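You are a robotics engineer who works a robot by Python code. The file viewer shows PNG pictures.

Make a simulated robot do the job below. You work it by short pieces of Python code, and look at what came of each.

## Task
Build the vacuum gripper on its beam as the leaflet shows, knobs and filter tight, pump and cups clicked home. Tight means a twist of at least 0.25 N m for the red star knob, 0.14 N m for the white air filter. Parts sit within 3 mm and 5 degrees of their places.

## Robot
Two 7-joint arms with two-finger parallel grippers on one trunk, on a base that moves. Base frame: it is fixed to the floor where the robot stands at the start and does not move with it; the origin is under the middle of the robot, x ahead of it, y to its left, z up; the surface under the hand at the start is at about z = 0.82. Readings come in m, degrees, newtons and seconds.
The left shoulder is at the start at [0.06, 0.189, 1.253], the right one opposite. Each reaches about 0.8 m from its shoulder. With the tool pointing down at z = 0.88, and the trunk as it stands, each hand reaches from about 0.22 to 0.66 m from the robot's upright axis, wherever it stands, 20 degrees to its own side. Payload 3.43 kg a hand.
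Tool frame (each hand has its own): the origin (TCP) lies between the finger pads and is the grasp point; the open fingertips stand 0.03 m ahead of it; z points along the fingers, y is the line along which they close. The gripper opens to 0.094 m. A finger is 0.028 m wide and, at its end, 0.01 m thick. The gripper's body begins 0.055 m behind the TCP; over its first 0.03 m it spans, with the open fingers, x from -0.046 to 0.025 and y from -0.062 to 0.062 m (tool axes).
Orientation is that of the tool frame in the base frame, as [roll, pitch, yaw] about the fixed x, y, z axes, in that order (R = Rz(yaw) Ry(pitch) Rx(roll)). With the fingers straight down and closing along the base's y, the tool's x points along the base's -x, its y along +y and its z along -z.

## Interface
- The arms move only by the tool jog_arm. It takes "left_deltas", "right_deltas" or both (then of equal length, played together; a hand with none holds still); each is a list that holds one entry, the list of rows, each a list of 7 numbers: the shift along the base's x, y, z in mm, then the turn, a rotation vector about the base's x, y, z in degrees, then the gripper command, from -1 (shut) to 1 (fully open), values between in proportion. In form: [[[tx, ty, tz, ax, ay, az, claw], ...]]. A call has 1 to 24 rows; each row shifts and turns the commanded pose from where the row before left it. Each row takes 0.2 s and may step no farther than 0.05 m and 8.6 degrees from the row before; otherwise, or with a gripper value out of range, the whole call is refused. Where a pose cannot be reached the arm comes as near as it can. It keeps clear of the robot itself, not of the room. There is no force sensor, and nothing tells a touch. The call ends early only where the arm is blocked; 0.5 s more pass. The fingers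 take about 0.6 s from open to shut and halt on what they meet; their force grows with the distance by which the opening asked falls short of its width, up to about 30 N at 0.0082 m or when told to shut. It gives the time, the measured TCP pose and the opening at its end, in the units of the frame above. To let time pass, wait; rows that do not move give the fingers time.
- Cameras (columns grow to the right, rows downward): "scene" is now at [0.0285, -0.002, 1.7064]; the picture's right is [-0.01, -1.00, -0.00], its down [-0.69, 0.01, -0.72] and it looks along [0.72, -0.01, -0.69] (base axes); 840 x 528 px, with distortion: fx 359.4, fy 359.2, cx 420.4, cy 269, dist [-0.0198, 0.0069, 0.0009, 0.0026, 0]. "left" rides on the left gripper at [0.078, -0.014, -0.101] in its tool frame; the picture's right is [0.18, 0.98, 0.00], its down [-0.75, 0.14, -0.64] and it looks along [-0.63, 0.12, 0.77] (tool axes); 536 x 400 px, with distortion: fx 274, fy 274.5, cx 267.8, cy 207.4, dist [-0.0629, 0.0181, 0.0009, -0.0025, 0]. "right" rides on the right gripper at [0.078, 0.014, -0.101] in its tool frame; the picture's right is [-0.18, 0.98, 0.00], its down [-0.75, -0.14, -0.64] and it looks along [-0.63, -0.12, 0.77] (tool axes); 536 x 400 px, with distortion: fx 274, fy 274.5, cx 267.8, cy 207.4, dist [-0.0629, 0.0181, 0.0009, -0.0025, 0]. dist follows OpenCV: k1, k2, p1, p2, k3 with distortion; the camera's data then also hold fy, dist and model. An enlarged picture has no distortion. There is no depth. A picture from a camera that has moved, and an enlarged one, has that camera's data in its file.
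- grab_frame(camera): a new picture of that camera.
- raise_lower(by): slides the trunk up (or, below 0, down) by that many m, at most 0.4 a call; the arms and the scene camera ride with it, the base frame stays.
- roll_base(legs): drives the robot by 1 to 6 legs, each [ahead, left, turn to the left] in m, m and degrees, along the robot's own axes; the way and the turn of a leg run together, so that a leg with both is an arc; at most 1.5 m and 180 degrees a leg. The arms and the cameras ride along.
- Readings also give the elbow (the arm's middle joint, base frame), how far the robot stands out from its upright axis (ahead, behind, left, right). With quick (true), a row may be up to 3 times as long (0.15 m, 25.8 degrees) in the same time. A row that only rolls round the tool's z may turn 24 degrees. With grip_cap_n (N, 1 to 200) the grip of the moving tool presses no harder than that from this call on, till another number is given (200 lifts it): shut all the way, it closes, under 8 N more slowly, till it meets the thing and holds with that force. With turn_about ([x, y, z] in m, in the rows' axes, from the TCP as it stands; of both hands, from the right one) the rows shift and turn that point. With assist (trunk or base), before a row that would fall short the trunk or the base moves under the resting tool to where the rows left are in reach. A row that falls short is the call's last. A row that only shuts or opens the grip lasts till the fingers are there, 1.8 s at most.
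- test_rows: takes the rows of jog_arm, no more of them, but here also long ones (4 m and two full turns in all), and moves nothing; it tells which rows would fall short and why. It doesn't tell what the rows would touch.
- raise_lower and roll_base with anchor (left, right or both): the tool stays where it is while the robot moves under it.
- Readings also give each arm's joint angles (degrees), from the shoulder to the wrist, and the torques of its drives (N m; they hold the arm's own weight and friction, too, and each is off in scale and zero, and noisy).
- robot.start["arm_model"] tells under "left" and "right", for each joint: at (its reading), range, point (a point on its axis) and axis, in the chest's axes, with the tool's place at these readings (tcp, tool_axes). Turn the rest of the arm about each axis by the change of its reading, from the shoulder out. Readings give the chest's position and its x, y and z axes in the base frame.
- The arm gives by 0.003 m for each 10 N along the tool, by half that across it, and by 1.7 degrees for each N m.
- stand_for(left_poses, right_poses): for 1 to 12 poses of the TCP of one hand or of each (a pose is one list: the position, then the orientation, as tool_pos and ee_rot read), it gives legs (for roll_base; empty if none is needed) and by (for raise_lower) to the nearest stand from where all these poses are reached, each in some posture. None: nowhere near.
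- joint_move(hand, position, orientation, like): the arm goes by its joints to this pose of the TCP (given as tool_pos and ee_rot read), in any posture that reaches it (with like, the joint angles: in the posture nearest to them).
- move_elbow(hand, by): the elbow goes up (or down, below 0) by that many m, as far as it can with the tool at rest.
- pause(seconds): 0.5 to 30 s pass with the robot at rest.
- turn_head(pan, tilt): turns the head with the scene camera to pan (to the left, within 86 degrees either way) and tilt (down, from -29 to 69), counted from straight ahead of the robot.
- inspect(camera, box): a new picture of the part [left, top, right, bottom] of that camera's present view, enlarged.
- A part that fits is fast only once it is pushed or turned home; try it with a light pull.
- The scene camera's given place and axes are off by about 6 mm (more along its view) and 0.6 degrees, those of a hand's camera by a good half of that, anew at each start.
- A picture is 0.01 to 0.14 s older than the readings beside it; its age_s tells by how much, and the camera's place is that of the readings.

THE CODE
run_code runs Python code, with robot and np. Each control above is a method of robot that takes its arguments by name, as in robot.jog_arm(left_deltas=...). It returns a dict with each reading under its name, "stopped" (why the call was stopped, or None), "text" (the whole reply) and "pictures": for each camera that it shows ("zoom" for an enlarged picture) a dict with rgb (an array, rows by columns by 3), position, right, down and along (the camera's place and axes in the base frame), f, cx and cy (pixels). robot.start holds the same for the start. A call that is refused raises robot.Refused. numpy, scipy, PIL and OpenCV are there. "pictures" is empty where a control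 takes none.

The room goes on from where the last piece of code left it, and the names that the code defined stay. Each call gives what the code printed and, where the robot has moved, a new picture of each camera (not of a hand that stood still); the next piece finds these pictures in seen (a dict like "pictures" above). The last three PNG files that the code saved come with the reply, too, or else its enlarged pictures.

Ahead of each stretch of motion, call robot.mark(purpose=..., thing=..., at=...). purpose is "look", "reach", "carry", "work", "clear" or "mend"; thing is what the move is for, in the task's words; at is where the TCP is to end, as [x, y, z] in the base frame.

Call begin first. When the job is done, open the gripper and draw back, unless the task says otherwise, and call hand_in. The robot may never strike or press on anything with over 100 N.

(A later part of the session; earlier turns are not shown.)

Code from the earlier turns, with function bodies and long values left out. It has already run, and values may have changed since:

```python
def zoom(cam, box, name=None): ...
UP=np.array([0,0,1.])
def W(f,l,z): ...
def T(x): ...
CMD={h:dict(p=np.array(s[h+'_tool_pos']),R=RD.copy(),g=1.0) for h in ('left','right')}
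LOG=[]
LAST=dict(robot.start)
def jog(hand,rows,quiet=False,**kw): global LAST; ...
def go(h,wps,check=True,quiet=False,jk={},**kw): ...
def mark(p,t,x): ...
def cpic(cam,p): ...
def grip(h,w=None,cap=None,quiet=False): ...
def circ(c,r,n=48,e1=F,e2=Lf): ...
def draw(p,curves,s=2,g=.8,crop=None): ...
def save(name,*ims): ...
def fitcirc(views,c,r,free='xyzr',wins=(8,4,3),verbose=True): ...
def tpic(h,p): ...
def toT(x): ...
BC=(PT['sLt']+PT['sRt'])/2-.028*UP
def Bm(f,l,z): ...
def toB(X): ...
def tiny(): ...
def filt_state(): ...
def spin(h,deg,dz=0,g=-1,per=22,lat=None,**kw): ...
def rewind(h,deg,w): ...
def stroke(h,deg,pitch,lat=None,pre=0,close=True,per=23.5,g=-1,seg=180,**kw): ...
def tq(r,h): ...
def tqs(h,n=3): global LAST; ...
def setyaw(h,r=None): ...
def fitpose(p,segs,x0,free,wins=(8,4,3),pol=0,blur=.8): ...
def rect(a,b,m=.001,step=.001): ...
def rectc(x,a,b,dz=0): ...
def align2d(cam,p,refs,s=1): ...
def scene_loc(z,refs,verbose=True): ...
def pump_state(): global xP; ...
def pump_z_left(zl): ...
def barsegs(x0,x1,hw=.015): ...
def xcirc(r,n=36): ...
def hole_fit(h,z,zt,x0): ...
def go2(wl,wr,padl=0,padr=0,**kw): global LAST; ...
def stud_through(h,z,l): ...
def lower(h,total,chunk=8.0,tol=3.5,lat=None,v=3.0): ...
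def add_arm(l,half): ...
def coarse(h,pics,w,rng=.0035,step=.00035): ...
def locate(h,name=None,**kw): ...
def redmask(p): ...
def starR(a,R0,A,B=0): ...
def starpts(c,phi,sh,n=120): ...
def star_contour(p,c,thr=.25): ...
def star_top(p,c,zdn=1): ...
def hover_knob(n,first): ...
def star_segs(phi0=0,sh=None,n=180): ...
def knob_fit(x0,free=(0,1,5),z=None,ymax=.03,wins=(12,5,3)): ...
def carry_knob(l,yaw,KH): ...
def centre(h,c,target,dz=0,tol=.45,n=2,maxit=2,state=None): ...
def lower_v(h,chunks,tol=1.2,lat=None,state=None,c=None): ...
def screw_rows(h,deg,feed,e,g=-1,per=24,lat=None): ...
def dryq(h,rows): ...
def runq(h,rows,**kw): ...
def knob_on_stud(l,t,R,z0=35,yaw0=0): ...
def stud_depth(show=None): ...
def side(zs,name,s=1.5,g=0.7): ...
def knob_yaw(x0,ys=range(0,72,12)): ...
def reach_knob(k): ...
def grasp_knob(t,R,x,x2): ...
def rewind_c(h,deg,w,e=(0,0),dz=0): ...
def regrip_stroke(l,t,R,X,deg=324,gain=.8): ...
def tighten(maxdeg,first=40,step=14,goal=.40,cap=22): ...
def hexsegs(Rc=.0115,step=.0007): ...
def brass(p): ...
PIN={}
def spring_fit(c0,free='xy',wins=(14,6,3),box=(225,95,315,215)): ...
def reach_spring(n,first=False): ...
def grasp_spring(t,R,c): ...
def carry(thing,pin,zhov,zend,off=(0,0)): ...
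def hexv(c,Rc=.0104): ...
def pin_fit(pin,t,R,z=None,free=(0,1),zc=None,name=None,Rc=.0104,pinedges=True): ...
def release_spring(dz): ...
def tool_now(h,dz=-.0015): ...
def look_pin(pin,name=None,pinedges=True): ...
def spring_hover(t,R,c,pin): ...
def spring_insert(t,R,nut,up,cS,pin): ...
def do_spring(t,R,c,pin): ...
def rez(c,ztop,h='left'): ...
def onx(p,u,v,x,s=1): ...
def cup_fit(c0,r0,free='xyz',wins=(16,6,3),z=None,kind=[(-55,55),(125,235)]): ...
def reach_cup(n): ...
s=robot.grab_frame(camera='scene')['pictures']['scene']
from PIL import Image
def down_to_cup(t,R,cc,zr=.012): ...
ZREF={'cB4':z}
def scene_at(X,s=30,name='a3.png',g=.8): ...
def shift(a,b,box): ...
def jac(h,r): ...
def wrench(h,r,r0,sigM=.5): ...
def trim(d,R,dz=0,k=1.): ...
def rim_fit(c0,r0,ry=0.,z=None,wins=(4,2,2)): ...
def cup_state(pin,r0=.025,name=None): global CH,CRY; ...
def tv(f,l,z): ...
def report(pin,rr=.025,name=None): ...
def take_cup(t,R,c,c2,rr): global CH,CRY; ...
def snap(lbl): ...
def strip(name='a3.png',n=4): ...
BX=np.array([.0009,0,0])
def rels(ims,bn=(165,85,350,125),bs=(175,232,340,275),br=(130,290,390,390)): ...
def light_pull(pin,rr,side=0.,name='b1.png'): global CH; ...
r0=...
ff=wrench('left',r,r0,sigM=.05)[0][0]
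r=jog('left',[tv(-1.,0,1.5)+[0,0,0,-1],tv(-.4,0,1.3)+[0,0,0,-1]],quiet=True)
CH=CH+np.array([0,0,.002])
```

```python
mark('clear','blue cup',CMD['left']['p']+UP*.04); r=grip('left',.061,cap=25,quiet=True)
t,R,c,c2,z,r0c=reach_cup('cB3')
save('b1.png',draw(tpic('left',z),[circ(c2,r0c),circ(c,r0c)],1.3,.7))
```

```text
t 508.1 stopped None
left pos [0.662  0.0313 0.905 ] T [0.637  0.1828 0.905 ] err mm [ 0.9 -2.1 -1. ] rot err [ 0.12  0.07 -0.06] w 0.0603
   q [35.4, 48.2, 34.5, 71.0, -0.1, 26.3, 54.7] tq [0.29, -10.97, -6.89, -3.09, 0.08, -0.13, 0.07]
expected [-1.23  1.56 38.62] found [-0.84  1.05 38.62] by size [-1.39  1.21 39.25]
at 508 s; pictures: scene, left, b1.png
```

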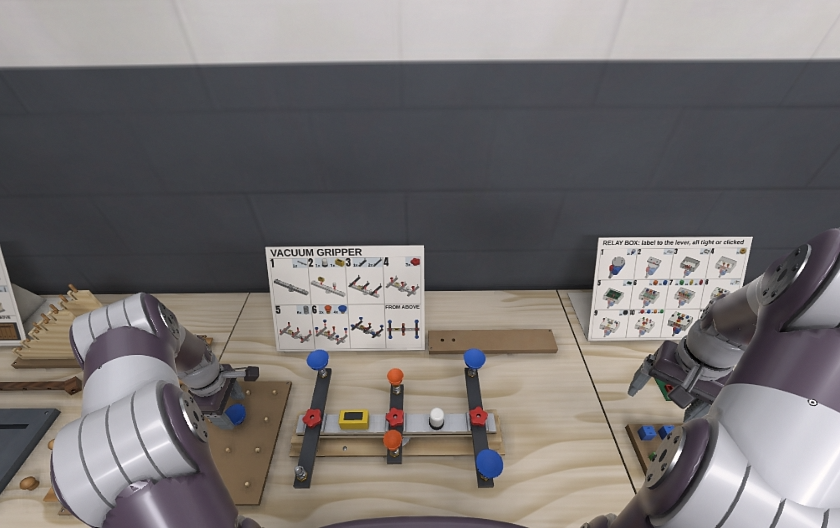

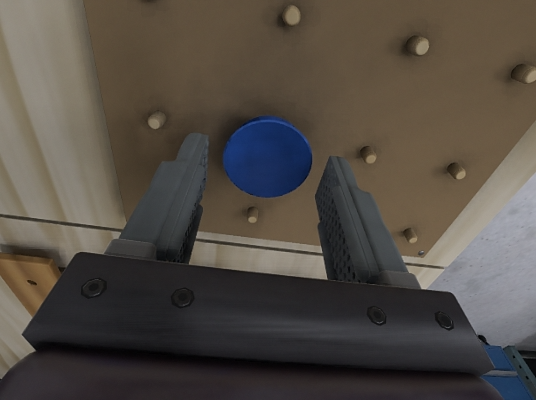

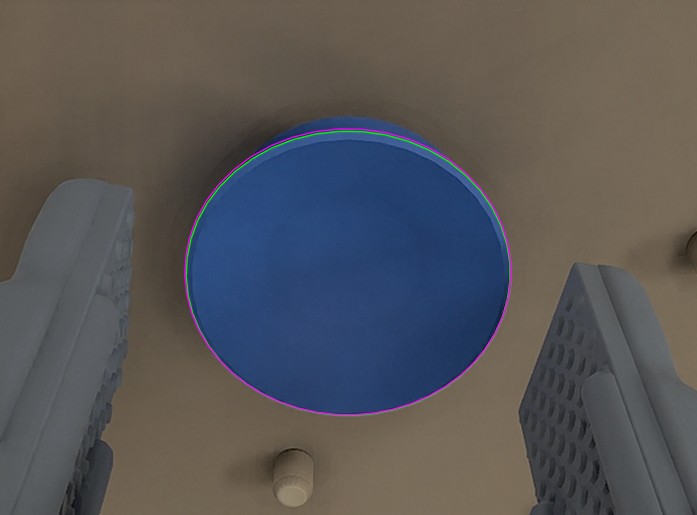

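```python
ZREF['cB3']=take_cup(t,R,c,c2,.025)
if .047<LAST['left_width']<.0505:
    r=carry('blue cup','Ln',1e3*CH[2]+102,1e3*CH[2]+82.5,off=CH[:2]+[.0007,0])
    t,R,d,h,z=cup_state('Ln',.025,name='b1.png'); r0=LAST
```

```text
t 509.3 stopped None
left pos [0.6596 0.0323 0.8787] T [0.6345 0.1832 0.8787] err mm [-1.9 -0.9  0.4] rot err [ 0.02  0.1  -0.  ] w 0.0603
   q [35.6, 52.5, 34.8, 68.3, -0.2, 24.4, 54.5] tq [0.61, -10.75, -6.61, -3.16, 0.08, -0.14, 0.0]
[0.6348 0.1843 0.8781] [-1.99 -0.89 13.5 ] [-0.98 -0.97 12.4 ]
t 510.0 stopped None
left pos [0.6596 0.0326 0.8787] T [0.6344 0.1835 0.8787] err mm [-1.9 -0.6  0.4] rot err [ 0.05  0.19 -0.  ] w 0.0483
   q [35.7, 52.6, 34.7, 68.3, -0.2, 24.5, 54.5] tq [0.48, -10.69, -6.87, -3.4, 0.04, 0.07, 0.02]
held [-0.55  0.03 11.62] 0.639336355958628
t 512.8 stopped None
left pos [ 0.4712 -0.1298  1.0096] T [ 0.4884 -0.0179  1.0096] err mm [0.5 1.5 3.2] rot err [ 0.17  0.27 -0.1 ] w 0.0483
   q [13.4, -1.9, 53.4, 121.2, -0.6, 7.6, 77.1] tq [0.64, -5.04, -5.05, -1.47, 0.11, -0.11, 0.03]
held [-0.81  0.02 12.01] ry 0.3 nut [ 2.59 -3.   95.47] pin-cup [ 3.16 -2.63] rim over nut 83.5 coax 88.5 TCP B [-111.67  183.29  115.7 ]
at 513 s; pictures: scene, left, a1.png, a2.png, b1.png
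```

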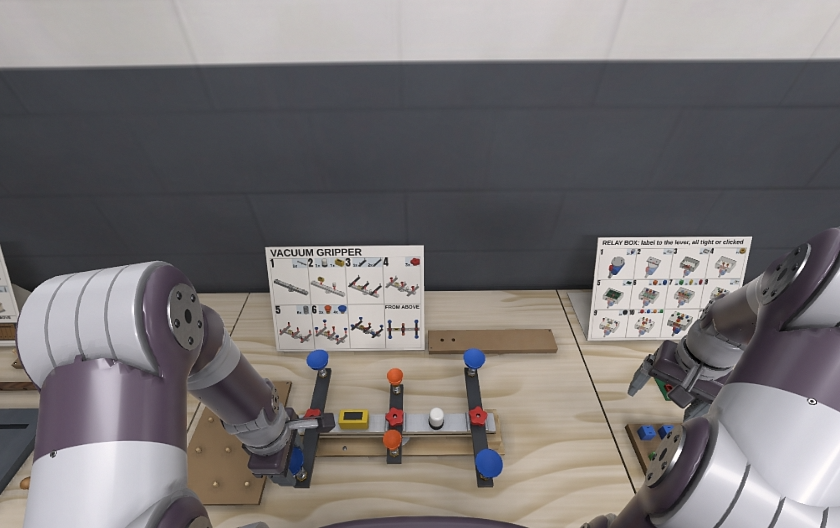

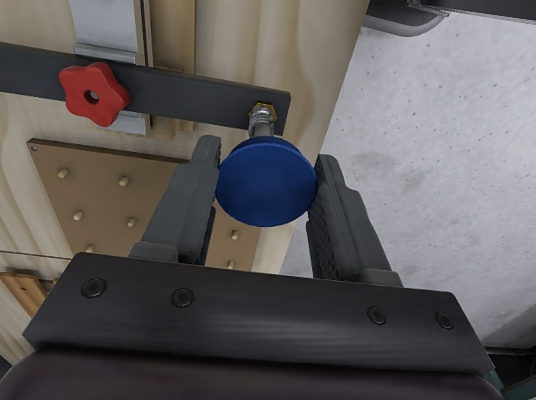

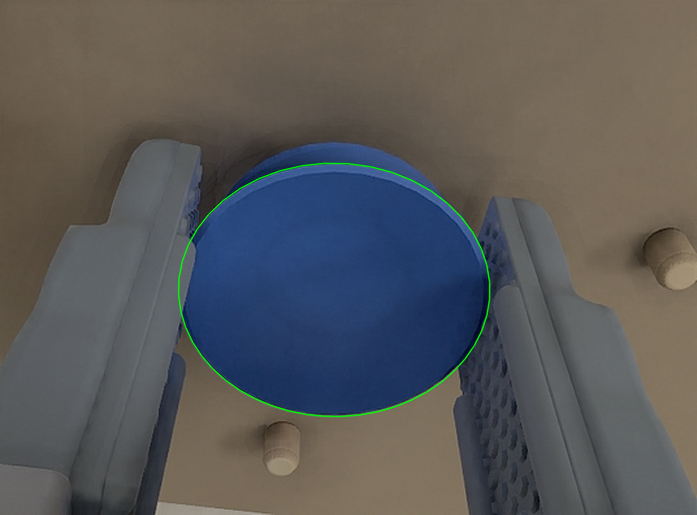

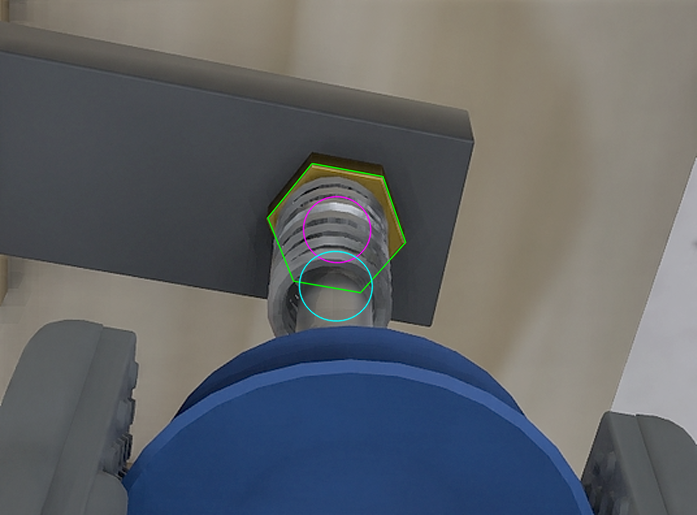

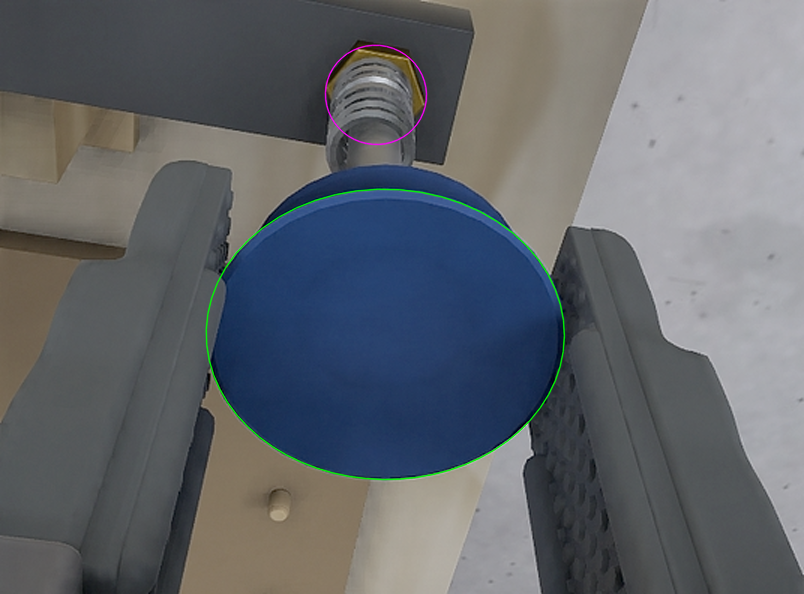

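```python
r=jog('left',[trim(d,R,-2.,1.05)],quiet=True)
t,R,d,h,z=cup_state('Ln',.025,name='b1.png'); r0=LAST; print(r0['left_joint torques'])
if np.linalg.norm(d[:2]-BX[:2])<.0013:
    mark('work','blue cup',PIN['Ln']+UP*.075)
    r=jog('left',[trim(d,R,-2.,.7)]+[[0,0,-3.7,0,0,0,-1]]*3,quiet=True)
    t,R,d,h,z=report('Ln',.025,name='b1.png')
```

```text
held [-0.79  0.01 11.95] ry 0.4 nut [-0.52 -0.38 94.95] pin-cup [0.06 0.07] rim over nut 83.0 coax 81.1 TCP B [-109.74  180.99  113.95]
[0.37, -4.81, -4.99, -1.72, 0.16, -0.05, -0.01]
held [-0.86  0.02 12.06] ry 0.1 nut [ 0.01 -0.31 80.25] pin-cup [0.69 0.02] rim over nut 68.2 coax 67.7 TCP B [-110.73  179.97  100.09]
   wrench (array([-0.1, -0.8, -1.2]), array([ 0.26, -0.09,  0.03])) M0 [ 0.4 -0.6 -1.5] lag 2.9 tq [0.1, -4.6, -4.82, -1.6, 0.07, -0.14, 0.06]
at 515 s; pictures: scene, left, a2.png, b1.png
```

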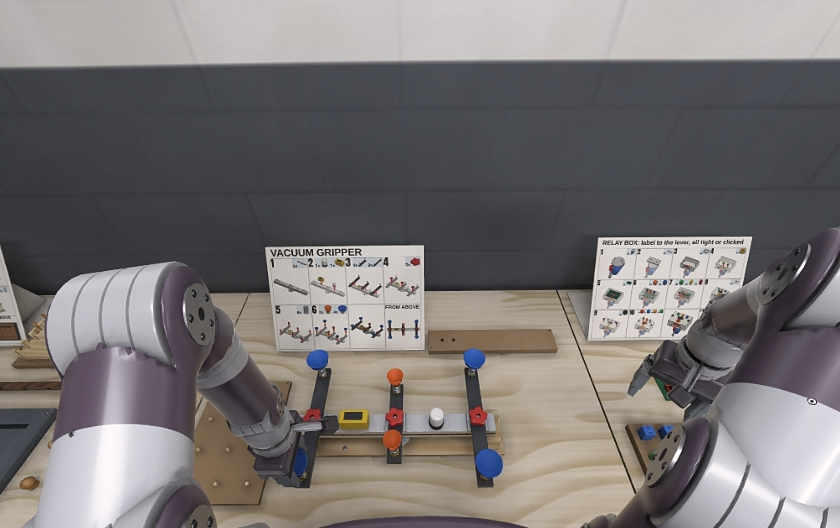

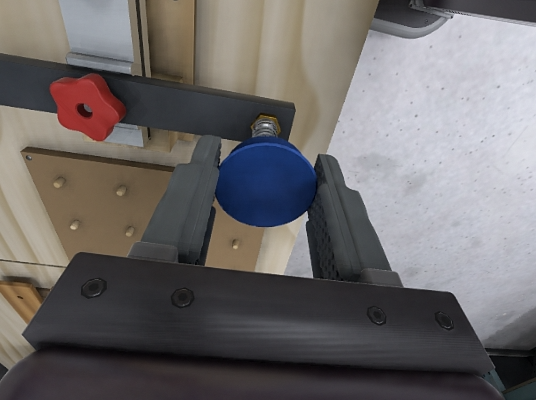

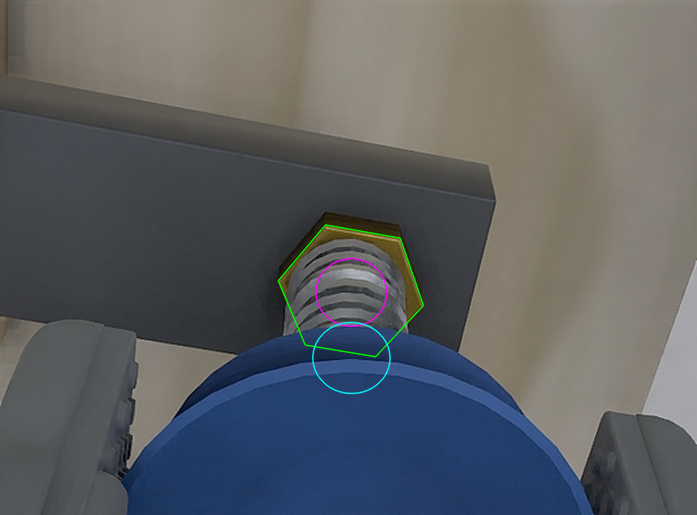

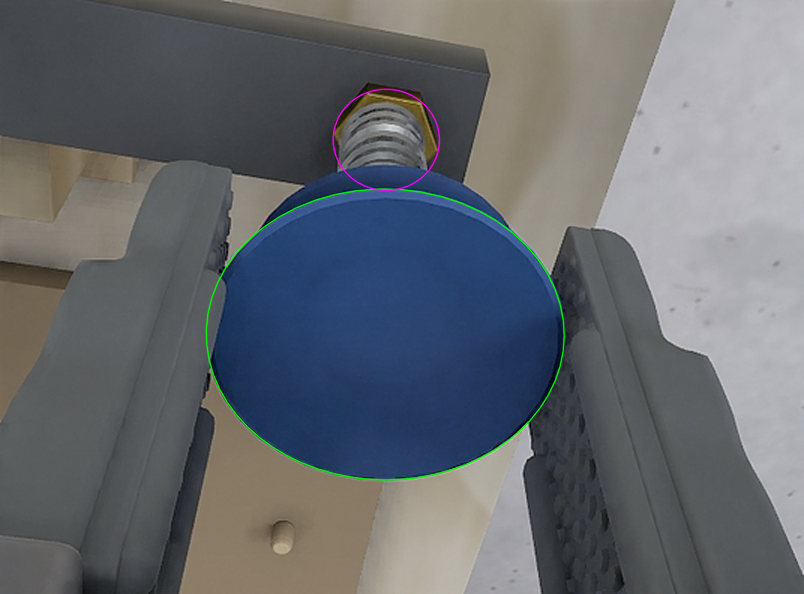

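```python
r=jog('left',[tv(0,0,-2.3)+[0,0,0,-1]]*2+[tv(.9,0,-2.6)+[0,0,0,-1]]*2,quiet=True)
t,R,d,h,z=report('Ln',.025,name='b1.png')
```

```text
held [-0.68  0.07 11.8 ] ry 0.5 nut [ 0.74 -0.75 74.2 ] pin-cup [ 1.24 -0.64] rim over nut 62.4 coax 63.2 TCP B [-112.57  181.03   93.38]
   wrench (array([  6. ,  -3.5, -11.7]), array([0.06, 0.19, 0.01])) M0 [  5.3  -3.6 -11.2] lag 7.0 tq [-0.67, -3.67, -4.3, -3.47, 0.17, -0.92, 0.02]
at 516 s; pictures: scene, left, a2.png, b1.png
```

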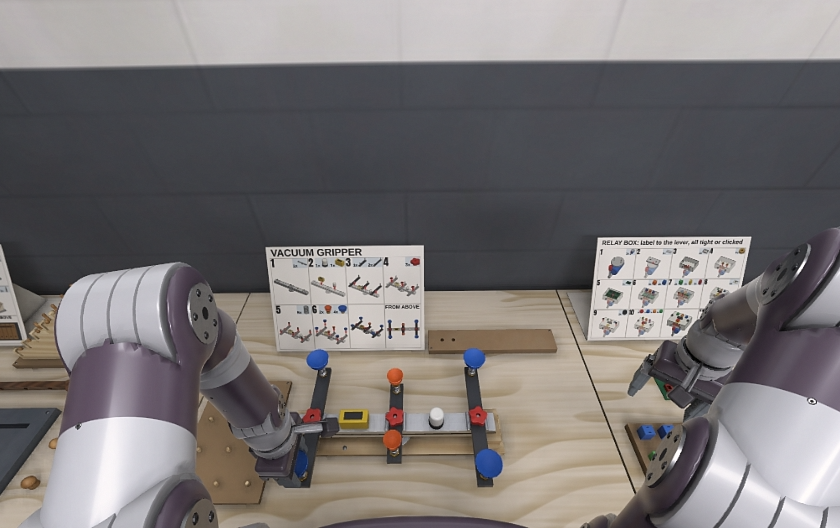

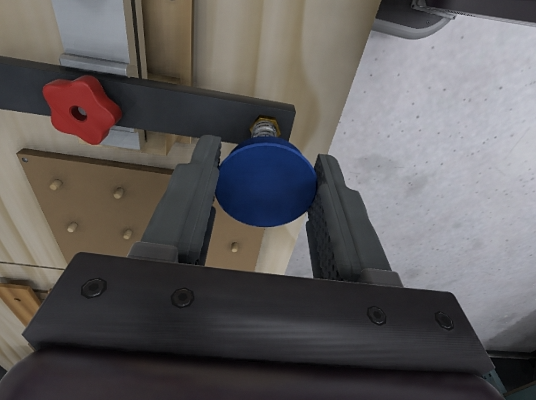

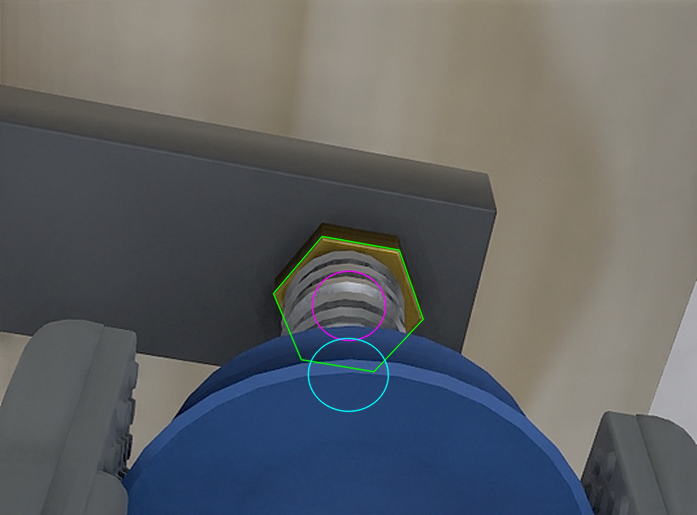

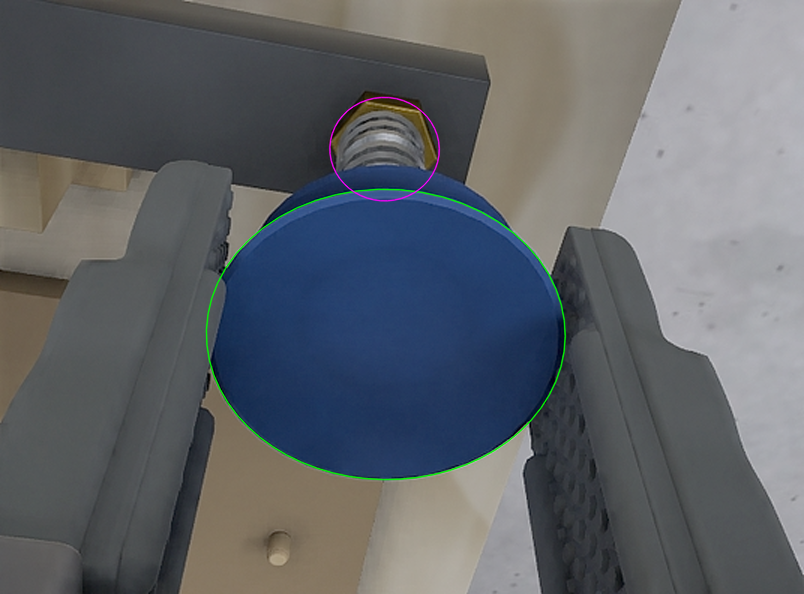

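```python
r=jog('left',[tv(-.85,.2,2.1)+[0,0,0,-1]]*2,quiet=True); t,R,d,h,z=report('Ln')
ff=wrench('left',r,r0,sigM=.05)[0][0]
t,R,d,h,z=light_pull('Ln',.025,side=float(np.clip(-ff/3+.4,-1.2,1.2)))
```

```text
held [-0.73  0.02 11.86] ry 0.4 nut [ 0.59 -0.74 74.62] pin-cup [ 1.11 -0.14] rim over nut 62.8 coax 63.2 TCP B [-110.03  180.13   94.08]
   wrench (array([-1.3, -2.4, -2.5]), array([ 0.42, -0.49,  0.04])) M0 [ 0.9 -2.  -3.9] lag 3.0 tq [-0.21, -4.16, -4.68, -1.03, 0.04, -0.31, 0.1]
held [-1.15  0.07 15.26] ry 0.2 nut [-1.09  0.8  81.44] pin-cup [-0.21  0.65] rim over nut 66.2 coax 63.7 TCP B [-110.07  180.41  100.44]
   wrench (array([-2.6, -0.1,  6.7]), array([ 0.19, -0.25,  0.03])) M0 [-1.5  0.2  6. ] lag 1.9 tq [0.42, -5.7, -5.87, -1.03, 0.1, 0.16, 0.05]
width 0.05
at 518 s; pictures: scene, left, a2.png, b1.png
```

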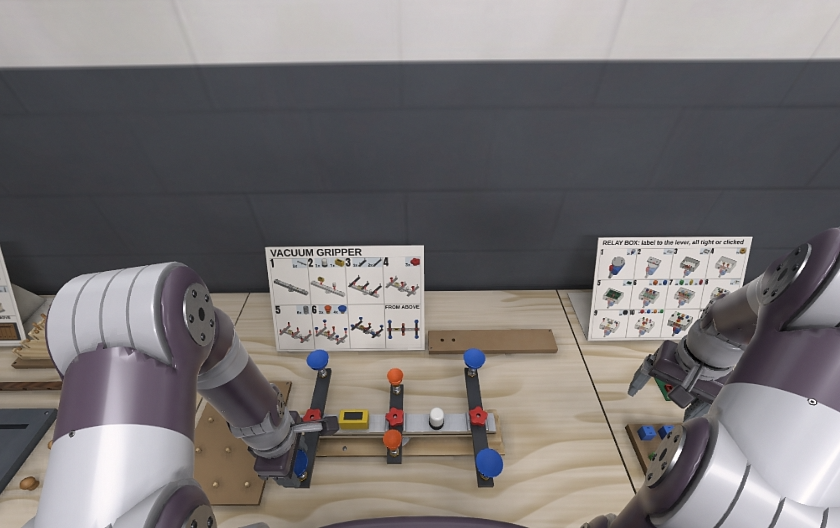

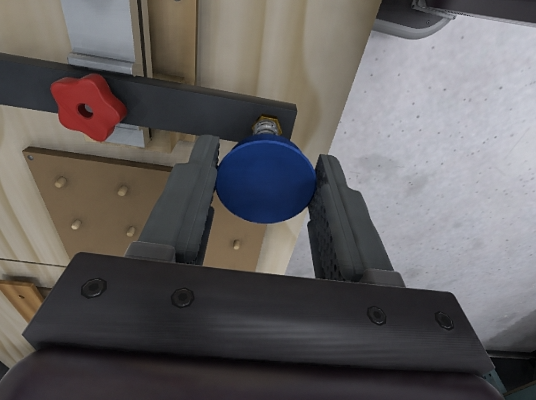

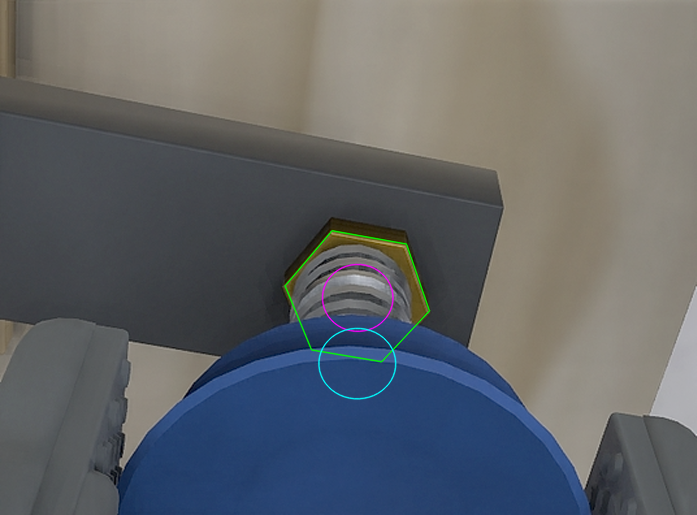

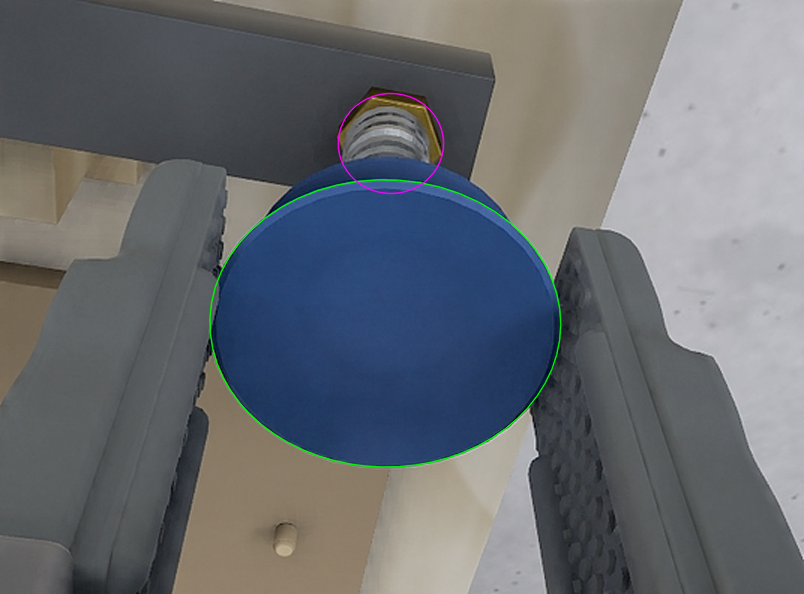

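```python
p0=CMD['left']['p'].copy(); end=W(.50,.17,1.10)
mark('clear','blue cup',end); r=grip('left',.075,cap=200,quiet=True)
r=go('left',[(p0+UP*.05,0,.085,.025),(end,0,.092,.04)])
za=zoom('scene',[280,340,520,500]); Image.fromarray((255*(za['rgb']/255.)**.85).astype('uint8')).resize((za['rgb'].shape[1]*2,za['rgb'].shape[0]*2),Image.BICUBIC).save('c1.png')
zb=zoom('scene',[262,243,428,354]); Image.fromarray(zb['rgb']).resize((zb['rgb'].shape[1]*2,zb['rgb'].shape[0]*2),Image.BICUBIC).save('c2.png')
```

```text
t 521.0 stopped None
left pos [0.525  0.0502 1.1034] T [0.4994 0.1696 1.1034] err mm [-0.7 -0.2  3.4] rot err [-0.22 -0.05 -0.1 ] w 0.0903
   q [47.9, 3.8, 35.7, 106.4, 0.4, 34.2, 41.8] tq [0.11, -6.8, -6.28, -3.66, 0.07, -0.1, 0.02]
at 521 s; pictures: scene, left, c1.png, c2.png
```

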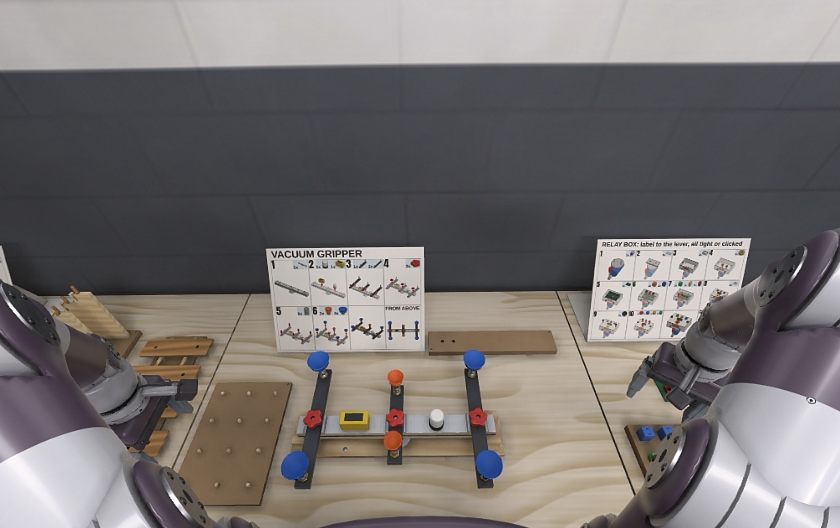

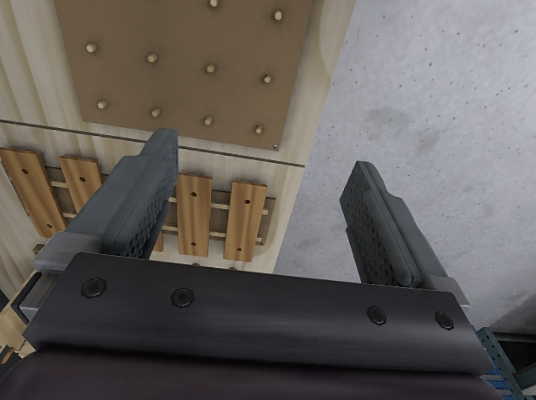

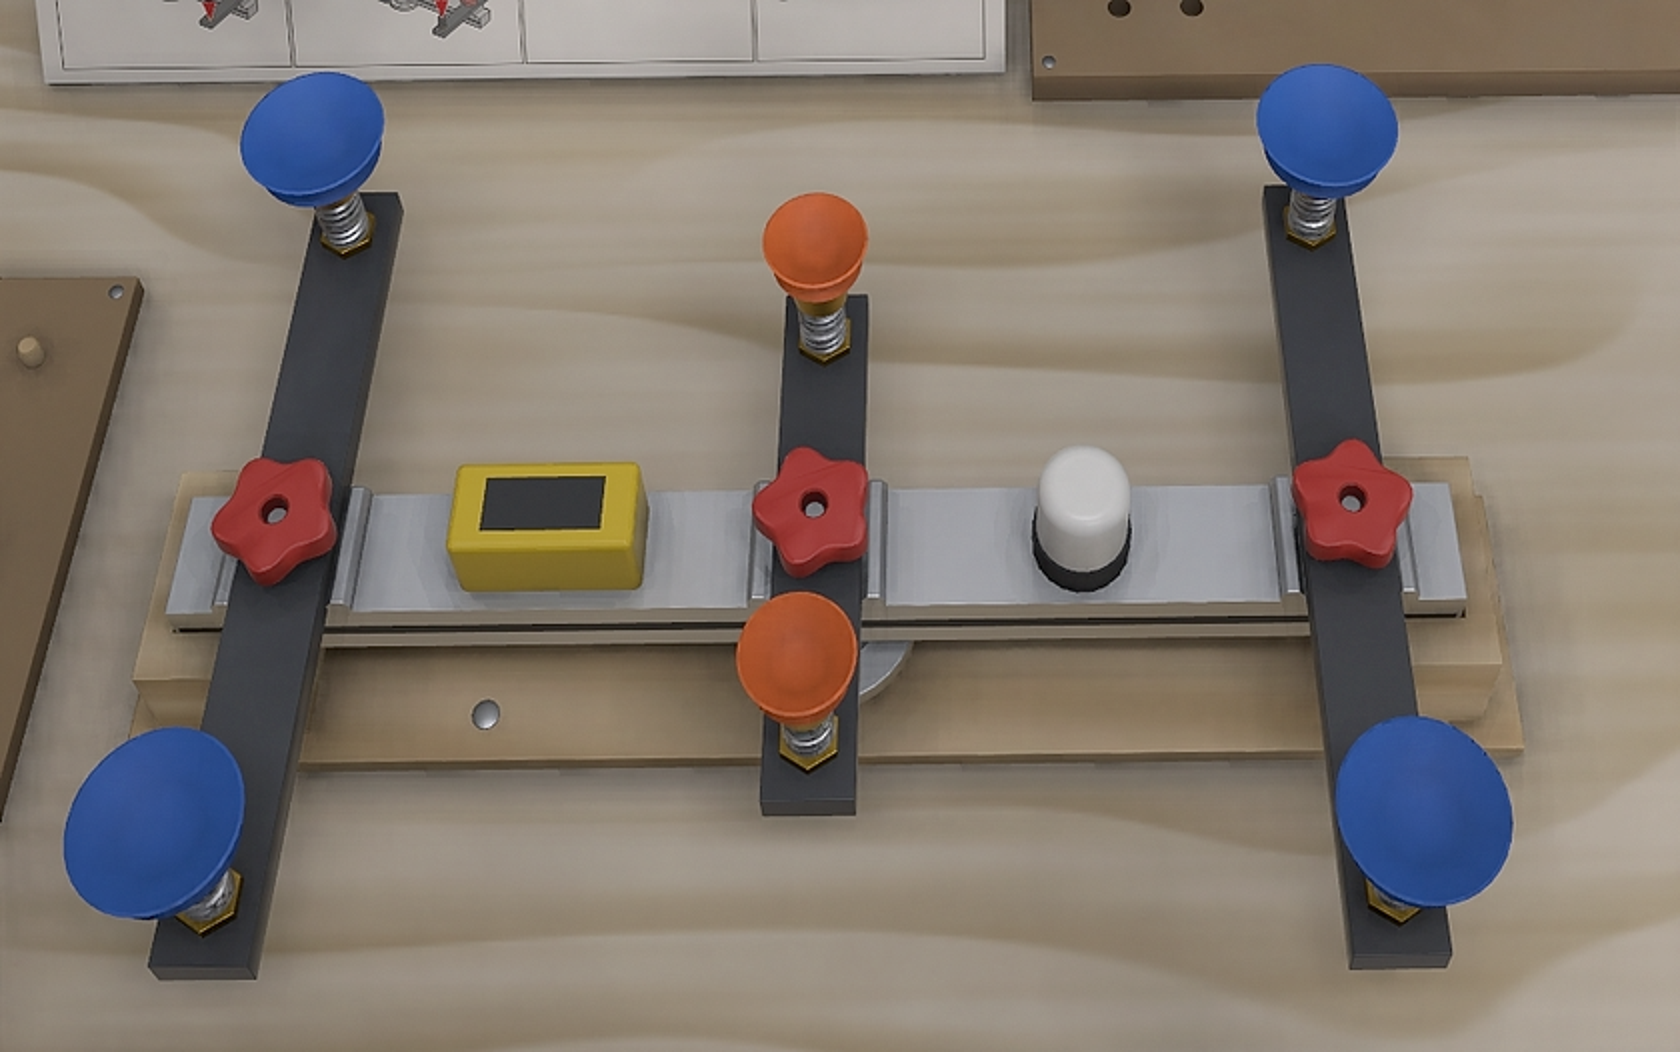

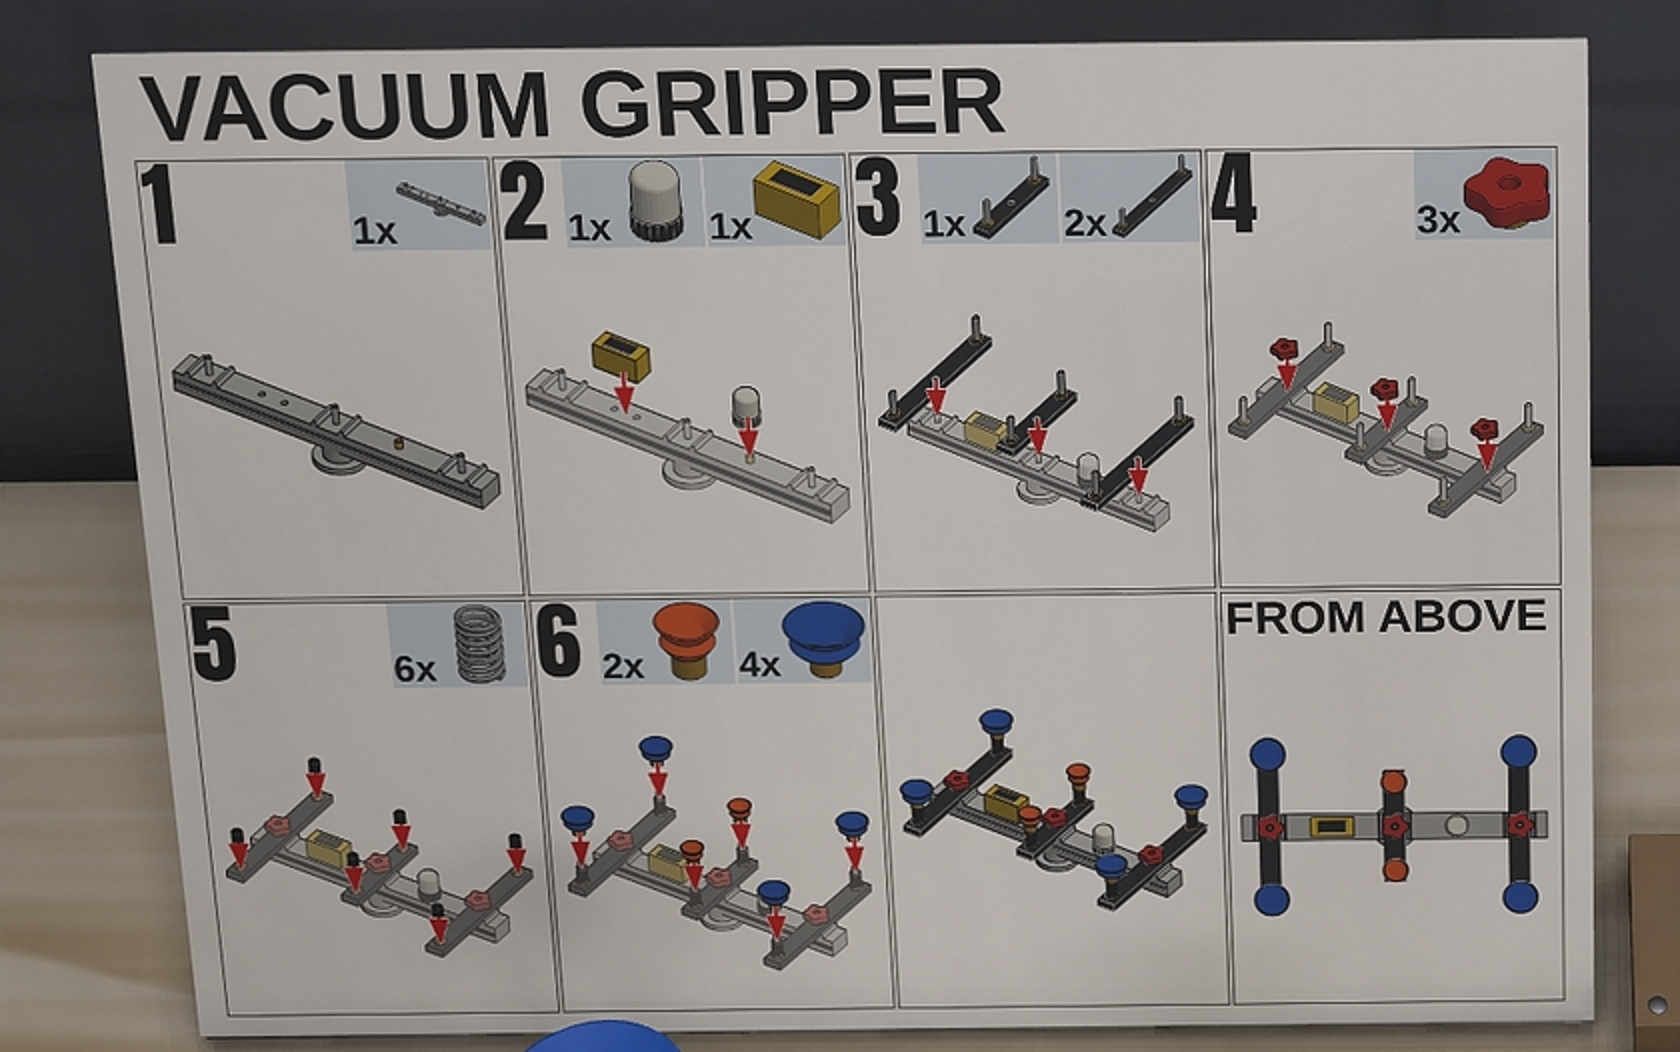

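```python
for n in ['Lf','Ln','Mf','Mn','Rf','Rn']:
    rr=.018 if n[0]=='M' else .025; k=PIN[n].copy(); k[2]=BC[2]+.0825
    zz=scene_at(k,s=20,name=None); q=cpic('scene',zz)
    c,_=fitcirc([(q,'all',0)],k,rr,'xy',wins=(14,5,3),verbose=False); print(n,'rim B (z fixed)',toB(c),'pin',toB(PIN[n]))
pp=Bm(0,90,0)
idx=[i for i,l in enumerate(LOG) if np.linalg.norm((np.array(l['r'][l['hand']+'_tool_pos'])-pp)[:2])<.012 and l['r'][l['hand']+'_tool_pos'][2]<1.0]
base=None
for i in idx:
    l=LOG[i]; h_=l['hand']; r=l['r']
    if base is None: base=r
    print(i,h_,r['time'],'B',toB(np.array(r[h_+'_tool_pos'])),'cmd',toB(l['p']),'w',r[h_+'_width'],r[h_+'_joint torques'],wrench(h_,r,base,sigM=.05)[0])
tiny()
```

```text
Lf rim B (z fixed) [113.91 180.23  82.5 ] pin [112.74 181.    18.  ]
Ln rim B (z fixed) [-110.64  180.73   82.5 ] pin [-111.94  181.     18.  ]
Mf rim B (z fixed) [69.61 -0.03 82.5 ] pin [68.6  1.  18. ]
Mn rim B (z fixed) [-66.73  -0.15  82.5 ] pin [-67.8   1.   18. ]
Rf rim B (z fixed) [ 112.89 -180.01   82.5 ] pin [ 112.74 -179.     18.  ]
Rn rim B (z fixed) [-111.64 -181.01   82.5 ] pin [-111.94 -179.     18.  ]
35 right 83.6 B [ 1.45 89.74 64.1 ] cmd [-0. 90. 64.] w 0.0295 [0.54, -12.6, -7.26, -2.26, -0.08, -0.07, -0.17] [0. 0. 0.]
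36 right 84.5 B [ 1.16 88.34 57.5 ] cmd [-0.  89.2 56.5] w 0.0295 [0.5, -12.17, -7.14, -2.17, -0.05, -0.05, -0.2] [-0.2  0.1 -0.7]
37 right 85.8 B [ 1.38 87.88 44.8 ] cmd [ 0.4 89.5 45. ] w 0.0295 [0.32, -12.59, -7.07, -2.54, -0.16, 0.06, -0.08] [-0.1 -0.3  0.4]
38 right 87.3 B [-0.03 88.16 43.9 ] cmd [ 0.4 89.7 35.5] w 0.0295 [0.46, -6.22, -3.51, -1.48, 0.06, -1.71, -0.15] [  2.6   6.5 -21.2]
39 right 87.9 B [-0.03 88.16 43.9 ] cmd [ 0.4 89.7 31.5] w 0.0295 [-0.72, -3.29, -2.53, -1.21, 0.26, -1.77, -0.02] [  0.8   8.3 -27.2]
40 right 88.9 B [-0.03 88.16 43.9 ] cmd [ 0.4 89.7 47. ] w 0.0295 [0.01, -15.92, -9.19, -3.26, 0.2, -0.23, -0.13] [-1.5  1.4  6.6]
41 right 89.8 B [ 1.22 89.38 45.  ] cmd [ 0.4 89.7 44.5] w 0.0481 [0.46, -11.88, -6.93, -1.78, -0.05, 0.01, -0.19] [-0.4 -0.3 -1.2]
at 521 s; pictures: t.png
```

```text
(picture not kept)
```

```python
s4=robot.grab_frame(camera='scene')['pictures']['scene']
A=Image.fromarray(s['rgb'][400:440,295:500]).resize((1640,320),Image.BICUBIC); B=Image.fromarray(s4['rgb'][400:440,295:500]).resize((1640,320),Image.BICUBIC)
C=Image.new('RGB',(1640,650)); C.paste(A,(0,0)); C.paste(B,(0,330)); C.save('c3.png')
print(LAST['left_width'],LAST['right_width'],T(np.array(LAST['left_tool_pos'])),T(np.array(LAST['right_tool_pos'])))
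```

```text
0.0903 0.0799 [0.4994 0.1696 1.1034] [ 0.5546 -0.6848  1.1007]
at 521 s; pictures: c3.png
```

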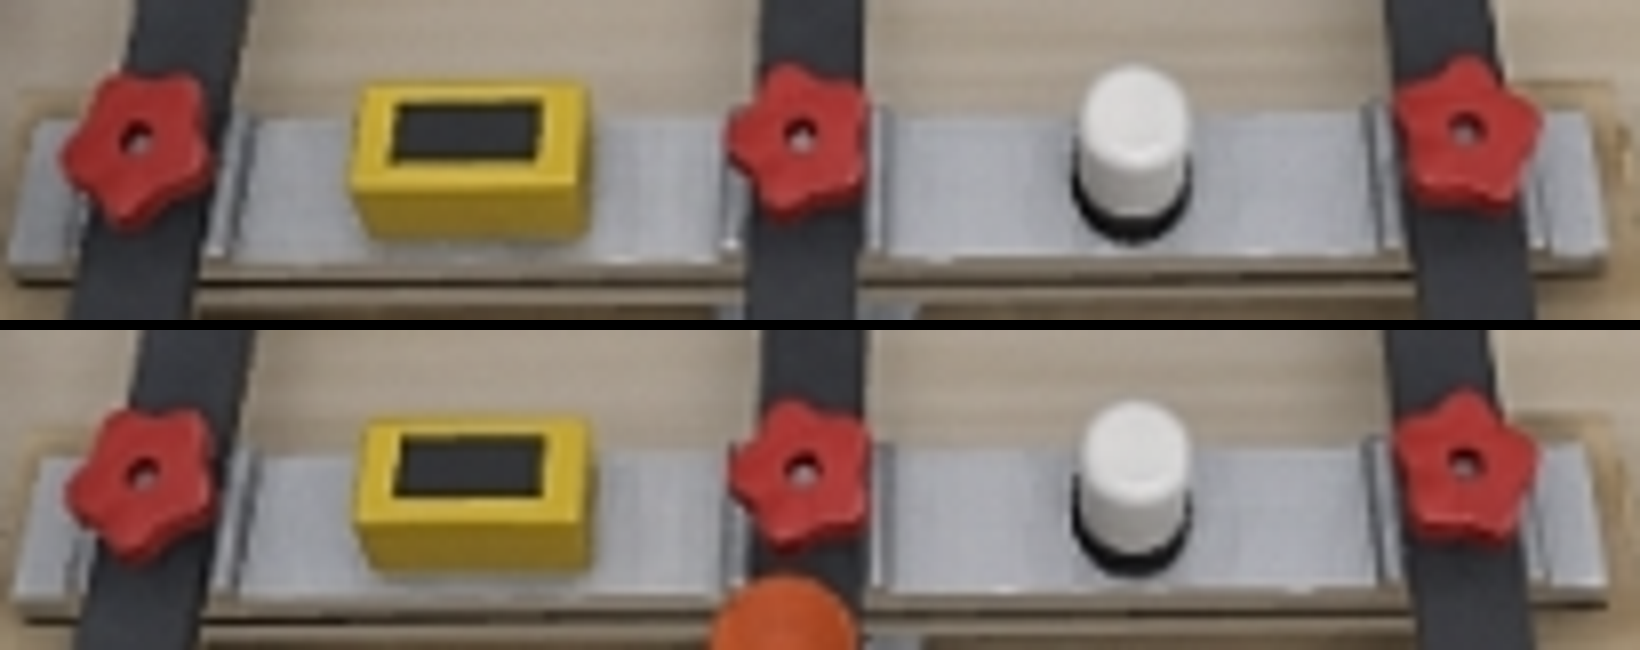

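Request:
hand_in()

```text
Handed in.
```

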